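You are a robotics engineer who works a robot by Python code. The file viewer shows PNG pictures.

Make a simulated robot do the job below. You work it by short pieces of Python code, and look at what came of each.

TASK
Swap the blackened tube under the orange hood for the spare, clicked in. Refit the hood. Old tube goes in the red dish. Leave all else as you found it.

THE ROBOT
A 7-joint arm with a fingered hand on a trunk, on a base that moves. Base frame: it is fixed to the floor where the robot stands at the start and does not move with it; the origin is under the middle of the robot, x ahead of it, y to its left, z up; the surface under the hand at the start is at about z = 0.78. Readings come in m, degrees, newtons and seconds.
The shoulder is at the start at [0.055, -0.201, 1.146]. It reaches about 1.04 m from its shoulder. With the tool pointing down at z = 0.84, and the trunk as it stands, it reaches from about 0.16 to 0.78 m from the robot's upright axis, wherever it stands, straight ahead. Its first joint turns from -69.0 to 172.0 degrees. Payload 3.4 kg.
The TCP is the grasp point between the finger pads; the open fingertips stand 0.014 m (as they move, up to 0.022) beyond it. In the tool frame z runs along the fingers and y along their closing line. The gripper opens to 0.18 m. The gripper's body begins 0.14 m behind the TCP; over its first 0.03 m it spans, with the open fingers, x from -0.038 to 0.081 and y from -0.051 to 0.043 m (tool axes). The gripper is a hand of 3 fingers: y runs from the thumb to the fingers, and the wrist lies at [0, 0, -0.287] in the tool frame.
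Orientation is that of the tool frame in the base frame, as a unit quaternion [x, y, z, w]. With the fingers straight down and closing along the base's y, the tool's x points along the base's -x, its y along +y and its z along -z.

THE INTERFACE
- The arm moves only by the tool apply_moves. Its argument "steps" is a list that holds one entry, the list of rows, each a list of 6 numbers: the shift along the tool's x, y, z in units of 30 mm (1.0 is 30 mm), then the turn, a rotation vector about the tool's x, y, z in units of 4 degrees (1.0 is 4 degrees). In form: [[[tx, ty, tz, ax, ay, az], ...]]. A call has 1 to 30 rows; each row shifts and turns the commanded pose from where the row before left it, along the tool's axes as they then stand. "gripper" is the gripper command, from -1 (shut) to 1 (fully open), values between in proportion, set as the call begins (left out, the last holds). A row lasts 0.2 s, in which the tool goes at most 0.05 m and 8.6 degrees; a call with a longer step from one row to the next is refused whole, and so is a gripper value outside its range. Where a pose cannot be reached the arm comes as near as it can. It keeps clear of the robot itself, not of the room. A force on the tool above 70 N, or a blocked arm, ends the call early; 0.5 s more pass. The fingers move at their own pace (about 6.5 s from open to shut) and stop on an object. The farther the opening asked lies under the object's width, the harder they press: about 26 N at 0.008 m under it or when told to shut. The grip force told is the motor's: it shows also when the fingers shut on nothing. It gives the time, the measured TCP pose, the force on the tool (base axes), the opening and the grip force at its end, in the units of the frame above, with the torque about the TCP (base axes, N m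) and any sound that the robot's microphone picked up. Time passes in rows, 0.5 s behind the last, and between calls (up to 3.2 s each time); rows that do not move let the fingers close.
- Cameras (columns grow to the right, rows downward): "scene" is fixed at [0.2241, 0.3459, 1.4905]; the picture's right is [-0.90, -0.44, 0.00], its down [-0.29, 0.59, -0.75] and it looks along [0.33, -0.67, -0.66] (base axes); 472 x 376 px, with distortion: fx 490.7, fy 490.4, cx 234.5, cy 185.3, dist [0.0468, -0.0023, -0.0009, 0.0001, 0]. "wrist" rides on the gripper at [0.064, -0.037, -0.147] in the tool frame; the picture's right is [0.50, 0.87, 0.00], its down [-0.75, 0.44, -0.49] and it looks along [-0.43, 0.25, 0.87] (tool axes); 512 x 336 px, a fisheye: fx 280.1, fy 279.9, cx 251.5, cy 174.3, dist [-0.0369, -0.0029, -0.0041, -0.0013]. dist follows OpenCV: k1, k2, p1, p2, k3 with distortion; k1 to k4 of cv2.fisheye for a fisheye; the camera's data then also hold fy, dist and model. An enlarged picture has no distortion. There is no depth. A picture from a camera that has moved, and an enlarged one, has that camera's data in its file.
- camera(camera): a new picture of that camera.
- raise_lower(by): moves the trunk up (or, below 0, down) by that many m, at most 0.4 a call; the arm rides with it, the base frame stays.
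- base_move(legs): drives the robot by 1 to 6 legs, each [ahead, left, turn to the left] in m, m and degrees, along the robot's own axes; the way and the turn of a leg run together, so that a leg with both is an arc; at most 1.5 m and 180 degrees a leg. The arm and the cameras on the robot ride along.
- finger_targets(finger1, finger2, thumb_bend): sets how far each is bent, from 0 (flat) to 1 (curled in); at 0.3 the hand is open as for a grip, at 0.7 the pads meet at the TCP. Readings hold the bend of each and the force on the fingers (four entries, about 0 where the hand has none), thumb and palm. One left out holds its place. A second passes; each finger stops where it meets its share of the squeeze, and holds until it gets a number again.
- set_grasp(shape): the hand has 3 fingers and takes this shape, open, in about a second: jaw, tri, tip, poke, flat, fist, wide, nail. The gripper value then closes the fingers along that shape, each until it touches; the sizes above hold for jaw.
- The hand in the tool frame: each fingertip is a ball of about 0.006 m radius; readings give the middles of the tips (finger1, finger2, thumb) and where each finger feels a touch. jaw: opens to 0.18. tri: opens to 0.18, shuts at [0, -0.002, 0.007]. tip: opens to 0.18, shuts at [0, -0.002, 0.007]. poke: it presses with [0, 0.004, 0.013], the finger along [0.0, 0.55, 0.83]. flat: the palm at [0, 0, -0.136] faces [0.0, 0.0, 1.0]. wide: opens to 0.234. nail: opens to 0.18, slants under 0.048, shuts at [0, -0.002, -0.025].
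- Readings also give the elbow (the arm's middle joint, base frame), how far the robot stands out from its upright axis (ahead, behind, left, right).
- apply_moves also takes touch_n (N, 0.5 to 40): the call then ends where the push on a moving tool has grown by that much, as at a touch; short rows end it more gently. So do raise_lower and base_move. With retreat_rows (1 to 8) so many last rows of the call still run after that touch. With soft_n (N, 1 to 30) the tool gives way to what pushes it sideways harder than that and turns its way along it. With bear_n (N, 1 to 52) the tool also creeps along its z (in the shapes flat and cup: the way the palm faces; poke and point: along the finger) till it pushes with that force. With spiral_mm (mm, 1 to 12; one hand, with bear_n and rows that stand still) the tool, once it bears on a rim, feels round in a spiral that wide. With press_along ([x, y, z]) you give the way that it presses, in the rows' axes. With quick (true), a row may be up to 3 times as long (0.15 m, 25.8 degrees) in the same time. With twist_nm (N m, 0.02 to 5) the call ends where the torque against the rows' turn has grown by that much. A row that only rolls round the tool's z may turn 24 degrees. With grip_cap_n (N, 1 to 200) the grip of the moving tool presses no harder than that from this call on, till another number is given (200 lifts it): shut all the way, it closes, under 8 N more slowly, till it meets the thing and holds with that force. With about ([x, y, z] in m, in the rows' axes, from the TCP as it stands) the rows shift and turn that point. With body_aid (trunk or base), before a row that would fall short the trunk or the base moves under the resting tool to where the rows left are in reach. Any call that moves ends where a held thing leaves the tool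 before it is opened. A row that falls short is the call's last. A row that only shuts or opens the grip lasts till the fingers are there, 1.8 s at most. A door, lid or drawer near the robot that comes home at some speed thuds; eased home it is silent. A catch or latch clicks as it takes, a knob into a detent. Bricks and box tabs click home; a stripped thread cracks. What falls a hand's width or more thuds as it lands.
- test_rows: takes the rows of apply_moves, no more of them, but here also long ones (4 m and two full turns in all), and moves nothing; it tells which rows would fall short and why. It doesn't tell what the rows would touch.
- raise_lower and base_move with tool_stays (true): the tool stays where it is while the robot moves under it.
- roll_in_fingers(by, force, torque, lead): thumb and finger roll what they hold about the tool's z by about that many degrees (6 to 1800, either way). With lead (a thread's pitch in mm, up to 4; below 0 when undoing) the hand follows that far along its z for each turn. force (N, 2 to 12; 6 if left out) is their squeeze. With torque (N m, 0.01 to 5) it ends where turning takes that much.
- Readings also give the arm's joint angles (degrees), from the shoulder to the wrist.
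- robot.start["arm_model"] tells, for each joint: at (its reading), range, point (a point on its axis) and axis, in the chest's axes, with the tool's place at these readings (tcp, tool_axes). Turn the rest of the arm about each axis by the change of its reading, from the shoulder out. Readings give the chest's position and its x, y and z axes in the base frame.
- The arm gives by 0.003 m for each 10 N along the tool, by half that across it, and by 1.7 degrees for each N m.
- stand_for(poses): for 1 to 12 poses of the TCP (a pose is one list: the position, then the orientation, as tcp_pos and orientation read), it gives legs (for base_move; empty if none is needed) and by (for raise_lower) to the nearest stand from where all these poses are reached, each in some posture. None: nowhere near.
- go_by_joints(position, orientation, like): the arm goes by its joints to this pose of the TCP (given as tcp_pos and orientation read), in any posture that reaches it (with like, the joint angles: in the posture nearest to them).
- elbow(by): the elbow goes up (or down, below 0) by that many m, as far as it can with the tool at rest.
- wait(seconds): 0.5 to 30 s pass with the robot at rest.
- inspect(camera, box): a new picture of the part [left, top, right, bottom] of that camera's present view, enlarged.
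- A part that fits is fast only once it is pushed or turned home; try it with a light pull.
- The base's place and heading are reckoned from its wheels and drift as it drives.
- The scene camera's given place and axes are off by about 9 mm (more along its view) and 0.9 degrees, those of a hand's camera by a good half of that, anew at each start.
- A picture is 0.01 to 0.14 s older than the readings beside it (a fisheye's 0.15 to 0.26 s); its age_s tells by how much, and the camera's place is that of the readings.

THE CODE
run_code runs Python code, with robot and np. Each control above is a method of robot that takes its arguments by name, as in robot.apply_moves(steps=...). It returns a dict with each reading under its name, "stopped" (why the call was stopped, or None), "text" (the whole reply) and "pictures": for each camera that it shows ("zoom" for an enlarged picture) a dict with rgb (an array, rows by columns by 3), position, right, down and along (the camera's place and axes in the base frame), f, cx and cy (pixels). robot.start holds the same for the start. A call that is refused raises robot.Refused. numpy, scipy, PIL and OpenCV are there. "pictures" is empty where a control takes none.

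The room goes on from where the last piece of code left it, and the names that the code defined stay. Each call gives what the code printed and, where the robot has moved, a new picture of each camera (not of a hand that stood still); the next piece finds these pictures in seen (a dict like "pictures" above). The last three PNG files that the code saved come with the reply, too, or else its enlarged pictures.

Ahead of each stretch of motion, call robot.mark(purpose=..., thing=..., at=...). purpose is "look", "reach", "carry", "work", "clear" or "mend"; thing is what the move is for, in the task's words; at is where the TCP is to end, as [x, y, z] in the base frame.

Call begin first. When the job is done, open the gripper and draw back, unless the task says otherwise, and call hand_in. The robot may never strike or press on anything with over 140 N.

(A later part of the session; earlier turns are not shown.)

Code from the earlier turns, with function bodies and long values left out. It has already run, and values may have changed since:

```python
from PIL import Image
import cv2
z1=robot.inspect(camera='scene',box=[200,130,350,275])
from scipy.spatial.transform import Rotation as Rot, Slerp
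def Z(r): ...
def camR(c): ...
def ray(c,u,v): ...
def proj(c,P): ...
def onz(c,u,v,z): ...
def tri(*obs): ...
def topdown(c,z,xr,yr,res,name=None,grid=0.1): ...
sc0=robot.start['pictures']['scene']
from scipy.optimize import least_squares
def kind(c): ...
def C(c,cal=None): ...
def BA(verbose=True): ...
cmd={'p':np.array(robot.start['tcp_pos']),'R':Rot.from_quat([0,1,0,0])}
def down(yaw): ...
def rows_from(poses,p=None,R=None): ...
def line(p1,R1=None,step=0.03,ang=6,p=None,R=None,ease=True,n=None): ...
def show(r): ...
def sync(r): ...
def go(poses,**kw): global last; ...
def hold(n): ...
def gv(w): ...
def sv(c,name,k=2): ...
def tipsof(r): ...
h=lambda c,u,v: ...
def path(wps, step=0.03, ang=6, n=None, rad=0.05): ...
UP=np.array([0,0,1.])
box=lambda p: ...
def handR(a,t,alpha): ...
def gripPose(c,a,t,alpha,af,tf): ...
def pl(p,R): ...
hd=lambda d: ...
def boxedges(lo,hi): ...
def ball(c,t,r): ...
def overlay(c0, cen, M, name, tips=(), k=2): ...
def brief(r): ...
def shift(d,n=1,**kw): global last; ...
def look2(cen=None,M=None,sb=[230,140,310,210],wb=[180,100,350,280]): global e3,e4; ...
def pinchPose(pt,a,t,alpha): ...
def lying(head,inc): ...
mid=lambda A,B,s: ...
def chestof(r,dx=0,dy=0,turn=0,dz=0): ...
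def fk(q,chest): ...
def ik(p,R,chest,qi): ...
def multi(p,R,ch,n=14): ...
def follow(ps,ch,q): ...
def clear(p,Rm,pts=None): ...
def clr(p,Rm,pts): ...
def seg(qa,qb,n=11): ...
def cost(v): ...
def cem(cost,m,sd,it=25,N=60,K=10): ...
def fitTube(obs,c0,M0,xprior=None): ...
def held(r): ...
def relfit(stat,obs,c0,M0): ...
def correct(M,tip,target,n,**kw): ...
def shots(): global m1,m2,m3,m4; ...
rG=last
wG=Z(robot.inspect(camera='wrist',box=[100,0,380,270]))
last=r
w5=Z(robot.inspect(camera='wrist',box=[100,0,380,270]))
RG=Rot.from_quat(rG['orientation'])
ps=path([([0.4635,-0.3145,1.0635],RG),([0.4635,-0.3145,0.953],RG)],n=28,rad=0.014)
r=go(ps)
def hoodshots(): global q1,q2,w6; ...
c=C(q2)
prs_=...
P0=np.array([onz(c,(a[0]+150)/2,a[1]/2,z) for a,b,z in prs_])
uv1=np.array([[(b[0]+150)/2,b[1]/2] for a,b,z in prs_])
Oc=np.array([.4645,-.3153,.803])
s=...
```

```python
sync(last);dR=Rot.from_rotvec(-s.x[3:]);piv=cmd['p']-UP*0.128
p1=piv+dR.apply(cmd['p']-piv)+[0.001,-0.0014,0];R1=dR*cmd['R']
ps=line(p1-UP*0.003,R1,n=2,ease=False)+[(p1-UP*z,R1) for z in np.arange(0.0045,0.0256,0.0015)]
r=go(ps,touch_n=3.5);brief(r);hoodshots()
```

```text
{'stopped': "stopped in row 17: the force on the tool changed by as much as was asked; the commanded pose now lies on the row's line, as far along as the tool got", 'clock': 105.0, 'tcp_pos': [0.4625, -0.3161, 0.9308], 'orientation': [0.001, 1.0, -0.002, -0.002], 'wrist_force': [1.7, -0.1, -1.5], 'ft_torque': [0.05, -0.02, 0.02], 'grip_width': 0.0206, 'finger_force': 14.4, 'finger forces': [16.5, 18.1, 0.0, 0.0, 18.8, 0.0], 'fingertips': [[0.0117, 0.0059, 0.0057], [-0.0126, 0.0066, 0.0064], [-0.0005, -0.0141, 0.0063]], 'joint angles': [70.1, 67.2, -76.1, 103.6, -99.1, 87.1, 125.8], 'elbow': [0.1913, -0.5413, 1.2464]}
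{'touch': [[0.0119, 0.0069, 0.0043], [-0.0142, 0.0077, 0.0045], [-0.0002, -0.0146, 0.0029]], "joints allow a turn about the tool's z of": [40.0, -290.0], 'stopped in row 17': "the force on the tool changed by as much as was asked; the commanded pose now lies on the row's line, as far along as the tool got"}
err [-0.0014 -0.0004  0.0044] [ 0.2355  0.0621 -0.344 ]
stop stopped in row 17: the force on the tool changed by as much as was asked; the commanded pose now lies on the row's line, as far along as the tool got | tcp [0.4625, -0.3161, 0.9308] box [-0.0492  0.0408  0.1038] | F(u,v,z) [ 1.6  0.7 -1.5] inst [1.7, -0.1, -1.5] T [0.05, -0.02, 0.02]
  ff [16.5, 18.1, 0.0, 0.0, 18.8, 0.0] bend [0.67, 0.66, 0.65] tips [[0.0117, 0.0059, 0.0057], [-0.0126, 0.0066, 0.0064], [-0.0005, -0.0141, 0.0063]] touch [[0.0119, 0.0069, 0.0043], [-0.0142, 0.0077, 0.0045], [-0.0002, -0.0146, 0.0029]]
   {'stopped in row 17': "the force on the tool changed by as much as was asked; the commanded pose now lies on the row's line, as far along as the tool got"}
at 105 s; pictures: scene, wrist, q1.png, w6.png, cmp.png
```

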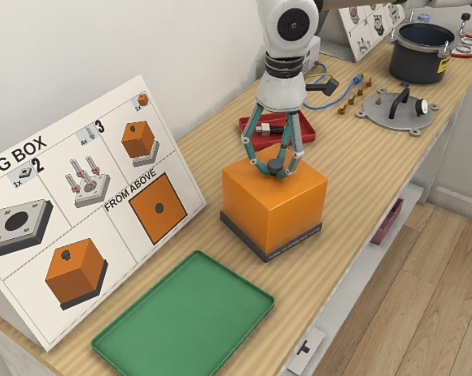

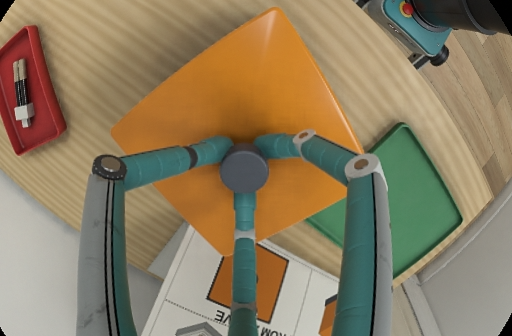

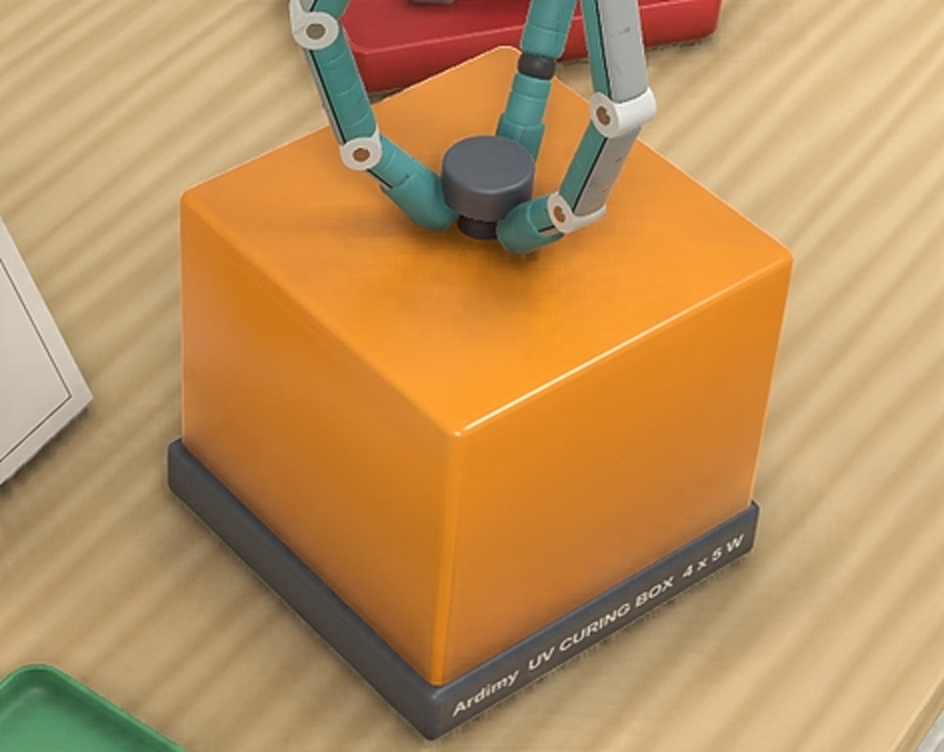

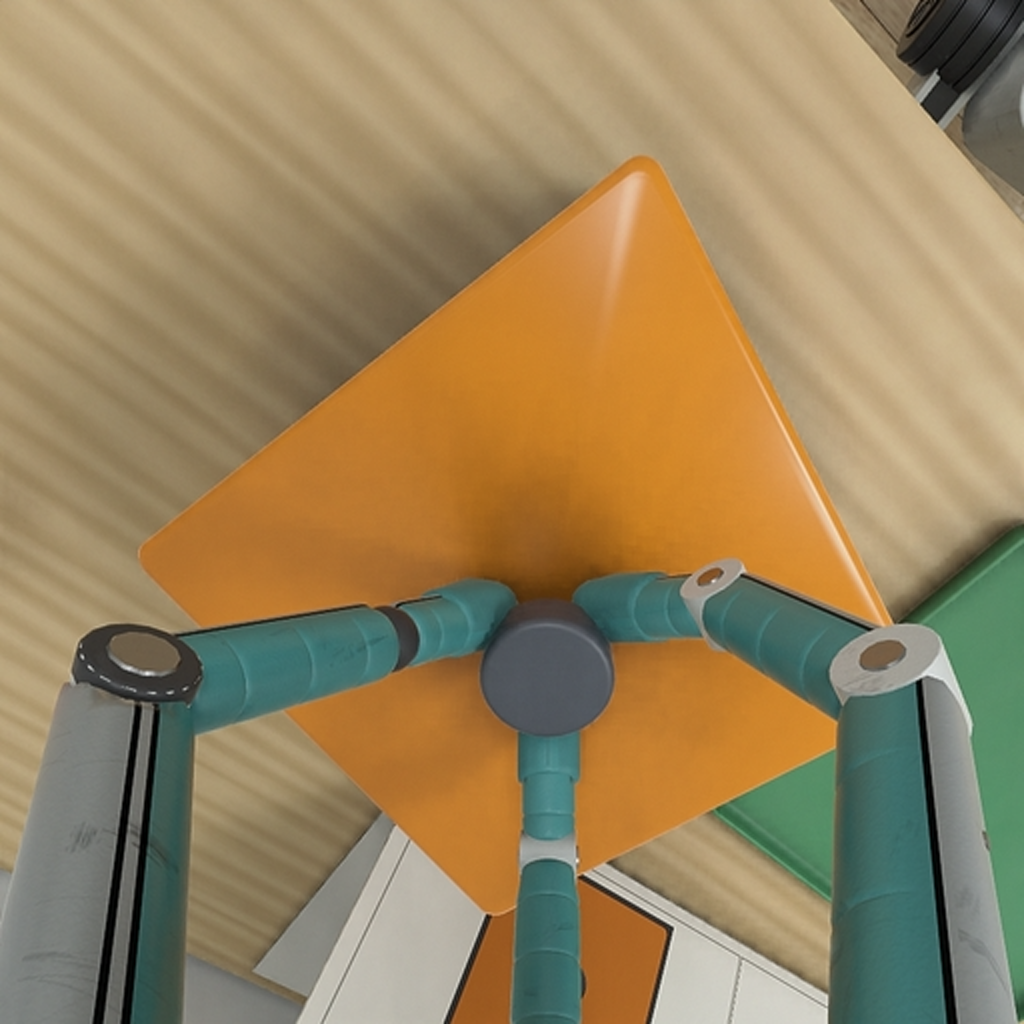

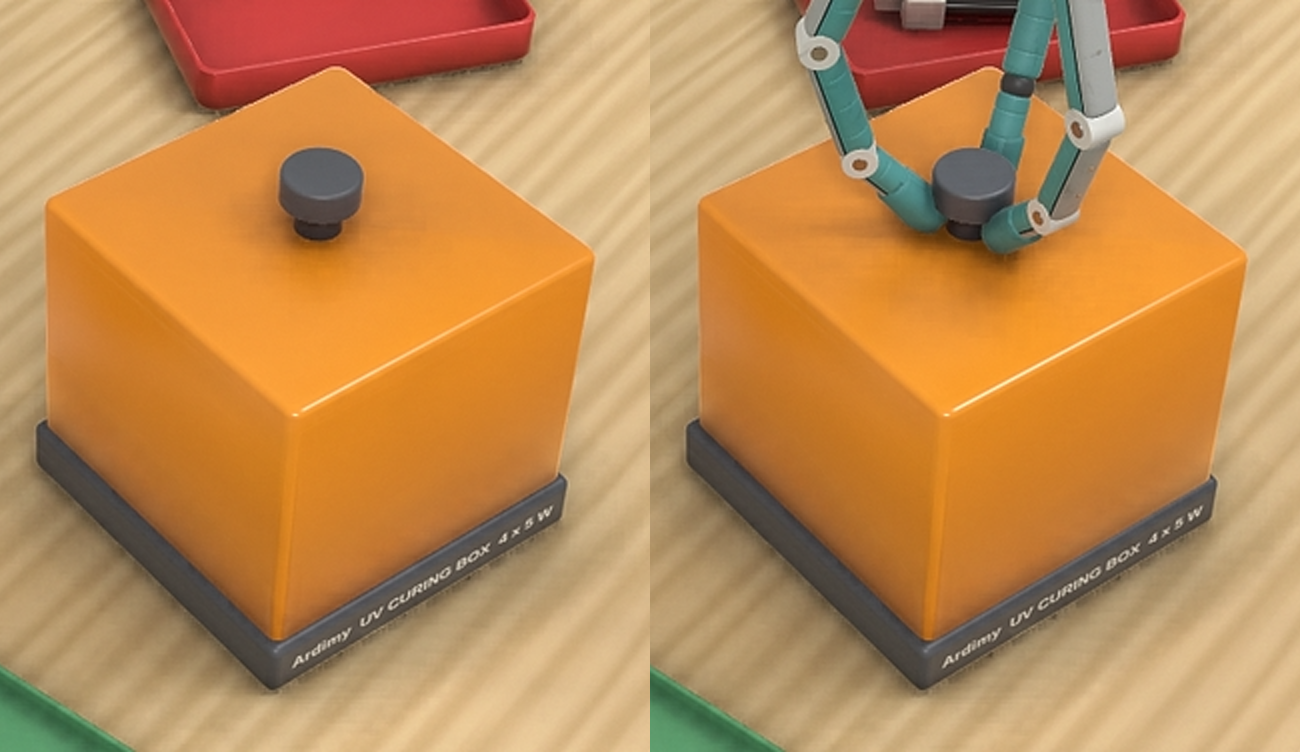

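```python
sync(last)
r=shift([0.001,0,-0.0022],n=2)
robot.mark(purpose='clear',thing='orange hood',at=[0.42,-0.34,1.07])
r=go(hold(1),gripper=gv(0.055));brief(r)
if r['grip_width']>0.045:
    sync(r);r=go(path([(cmd['p']+UP*0.06,None),([0.42,-0.34,1.07],down(0))],n=12,rad=0.025),gripper=gv(0.12))
q2=Z(robot.inspect(camera='scene',box=[200,130,350,275]))
a=cv2.resize(Z(z1)['rgb'],None,fx=2,fy=2,interpolation=cv2.INTER_CUBIC)[:,150:800];b=cv2.resize(q2['rgb'],None,fx=2,fy=2,interpolation=cv2.INTER_CUBIC)[:,150:800]
Image.fromarray(np.hstack([a,b])).save('cmp.png')
scN=robot.camera(camera='scene')['pictures']['scene']
Image.fromarray(cv2.resize(np.hstack([sc0['rgb'],scN['rgb']]),None,fx=1.7,fy=1.7,interpolation=cv2.INTER_CUBIC)).save('all.png')
sv(Z(robot.inspect(camera='scene',box=[230,90,325,160])),'dish.png',1)
```

```text
stop None | tcp [0.4626, -0.316, 0.9307] box [-0.0491  0.0409  0.1037] | F(u,v,z) [-2.5 -0.7  2.7] inst [-2.5, 0.5, 2.7] T [0.01, 0.02, -0.01]
  ff [17.5, 18.1, 0.0, 0.0, 20.8, 0.0] bend [0.67, 0.66, 0.65] tips [[0.0117, 0.0059, 0.0057], [-0.0126, 0.0066, 0.0064], [-0.0004, -0.0156, 0.006]] touch [[0.0122, 0.0064, 0.0049], [-0.0143, 0.0078, 0.0052], [-0.0006, -0.0156, 0.0041]]
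  tips box [array([-0.0622,  0.0411,  0.098 ]), array([-0.0407,  0.0523,  0.0972]), array([-0.0419,  0.027 ,  0.0978])]
{'stopped': None, 'clock': 108.3, 'tcp_pos': [0.4641, -0.3152, 0.9333], 'orientation': [0.001, 1.0, -0.001, -0.001], 'wrist_force': [0.0, 0.3, 3.1], 'ft_torque': [0.06, -0.11, 0.03], 'grip_width': 0.0564, 'finger_force': 0.1, 'finger forces': [0.0, 3.1, 0.0, 0.0, 0.0, 0.0], 'fingertips': [[0.0291, 0.0174, 0.0064], [-0.0324, 0.0182, 0.0086], [0.001, -0.0341, 0.0075]], 'joint angles': [70.2, 67.1, -76.0, 103.6, -99.1, 87.2, 125.9], 'elbow': [0.1925, -0.5449, 1.2475]}
{'mean force': [-0.34, 0.23, 0.59], 'touch': [None, [-0.0332, 0.0187, 0.0152], None], "joints allow a turn about the tool's z of": [40.0, -290.0]}
err [0.0006 0.0009 0.0047] [ 0.1145 -0.1147  0.    ]
stop None | tcp [0.4641, -0.3152, 0.9333] box [-0.0481  0.0423  0.1063] | F(u,v,z) [-0.4  0.1  0.6] inst [0.0, 0.3, 3.1] T [0.06, -0.11, 0.03]
  ff [0.0, 3.1, 0.0, 0.0, 0.0, 0.0] bend [0.58, 0.56, 0.58] tips [[0.0291, 0.0174, 0.0064], [-0.0324, 0.0182, 0.0086], [0.001, -0.0341, 0.0075]] touch [None, [-0.0332, 0.0187, 0.0152], None]
{'stopped': None, 'clock': 112.0, 'tcp_pos': [0.4202, -0.3395, 1.0651], 'orientation': [-0.003, 1.0, -0.005, 0.0], 'wrist_force': [1.0, -0.2, 0.8], 'ft_torque': [0.01, 0.03, -0.01], 'grip_width': 0.122, 'finger_force': 0.0, 'finger forces': [0.0, 0.0, 0.1, 0.1, 0.1, 0.1], 'fingertips': [[0.0568, 0.0334, 0.0083], [-0.0572, 0.0333, 0.007], [-0.0001, -0.0669, 0.0082]], 'joint angles': [79.1, 74.2, -68.0, 111.0, -89.8, 101.7, 125.9], 'elbow': [0.1563, -0.5627, 1.2851]}
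{"joints allow a turn about the tool's z of": [40.0, -290.0]}
err [ 0.0002  0.0005 -0.0049] [-0.573   0.      0.3438]
at 112 s; pictures: scene, wrist, cmp.png, all.png, dish.png
```

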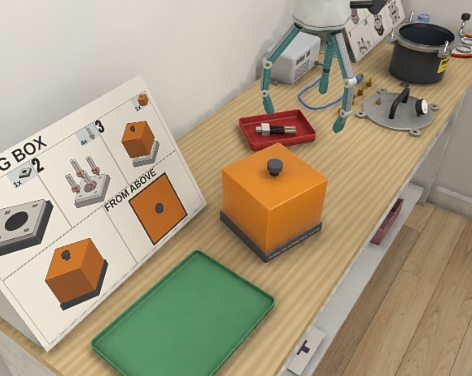

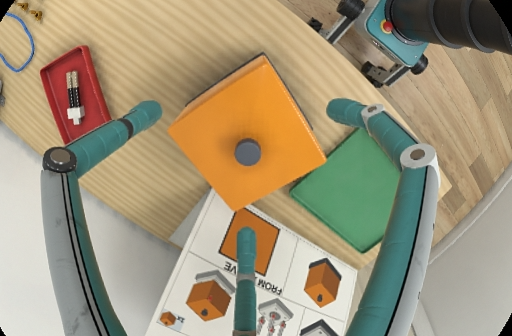

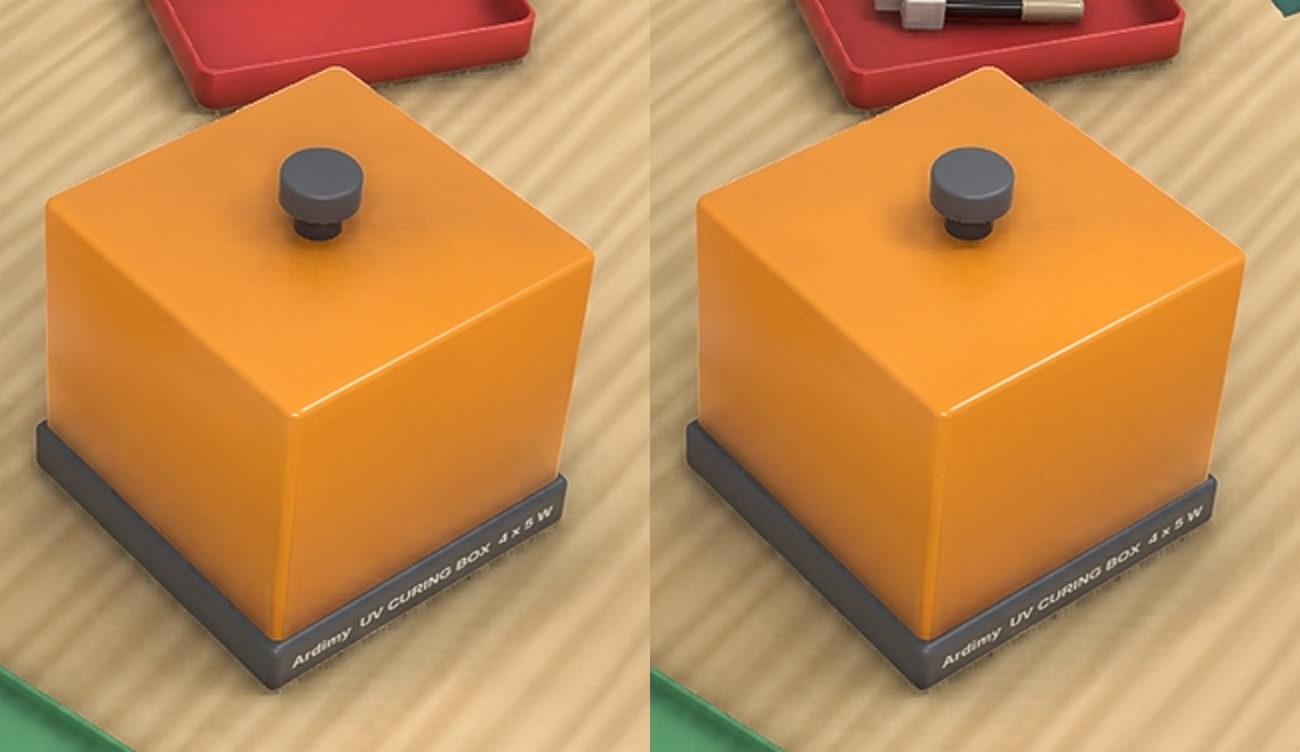

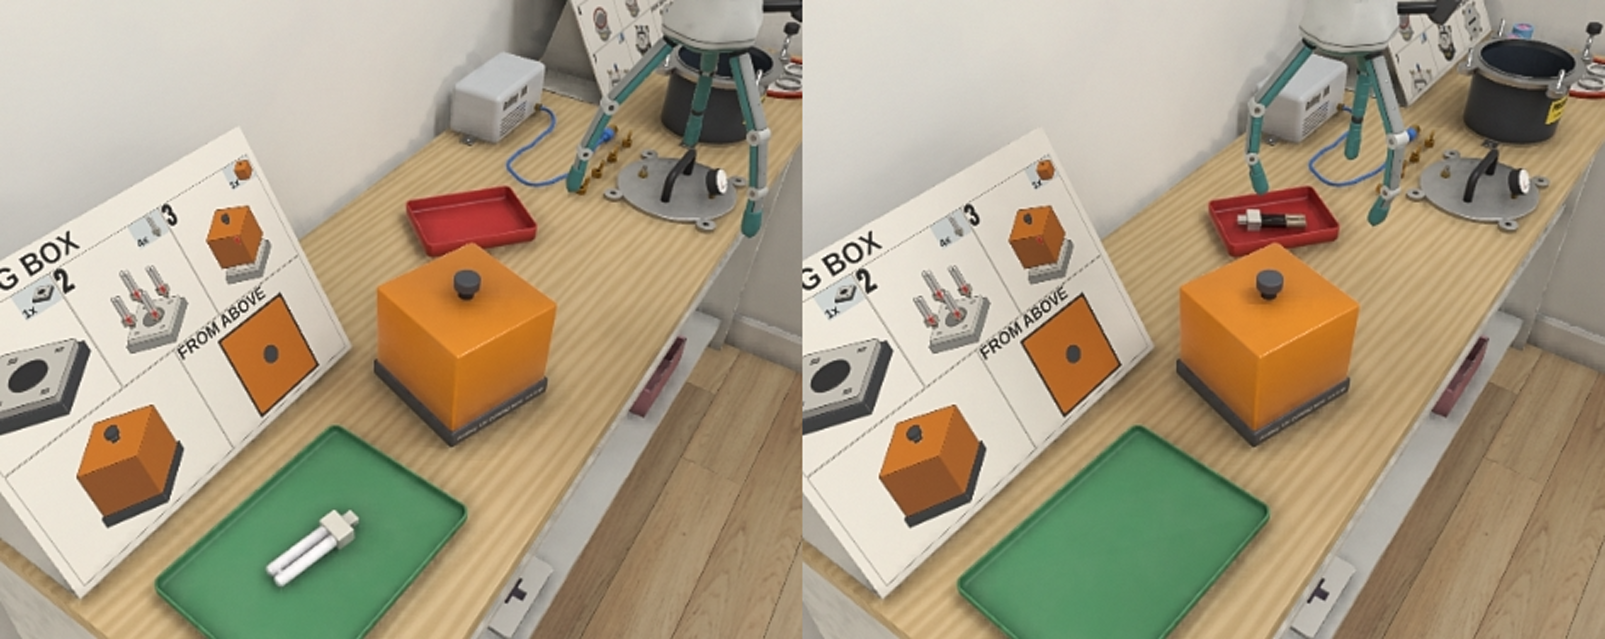

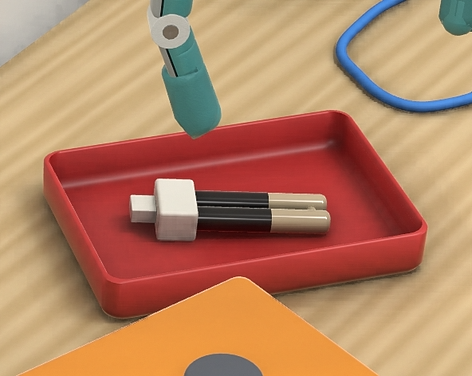

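Request:
hand_in()

```text
Handed in.
```

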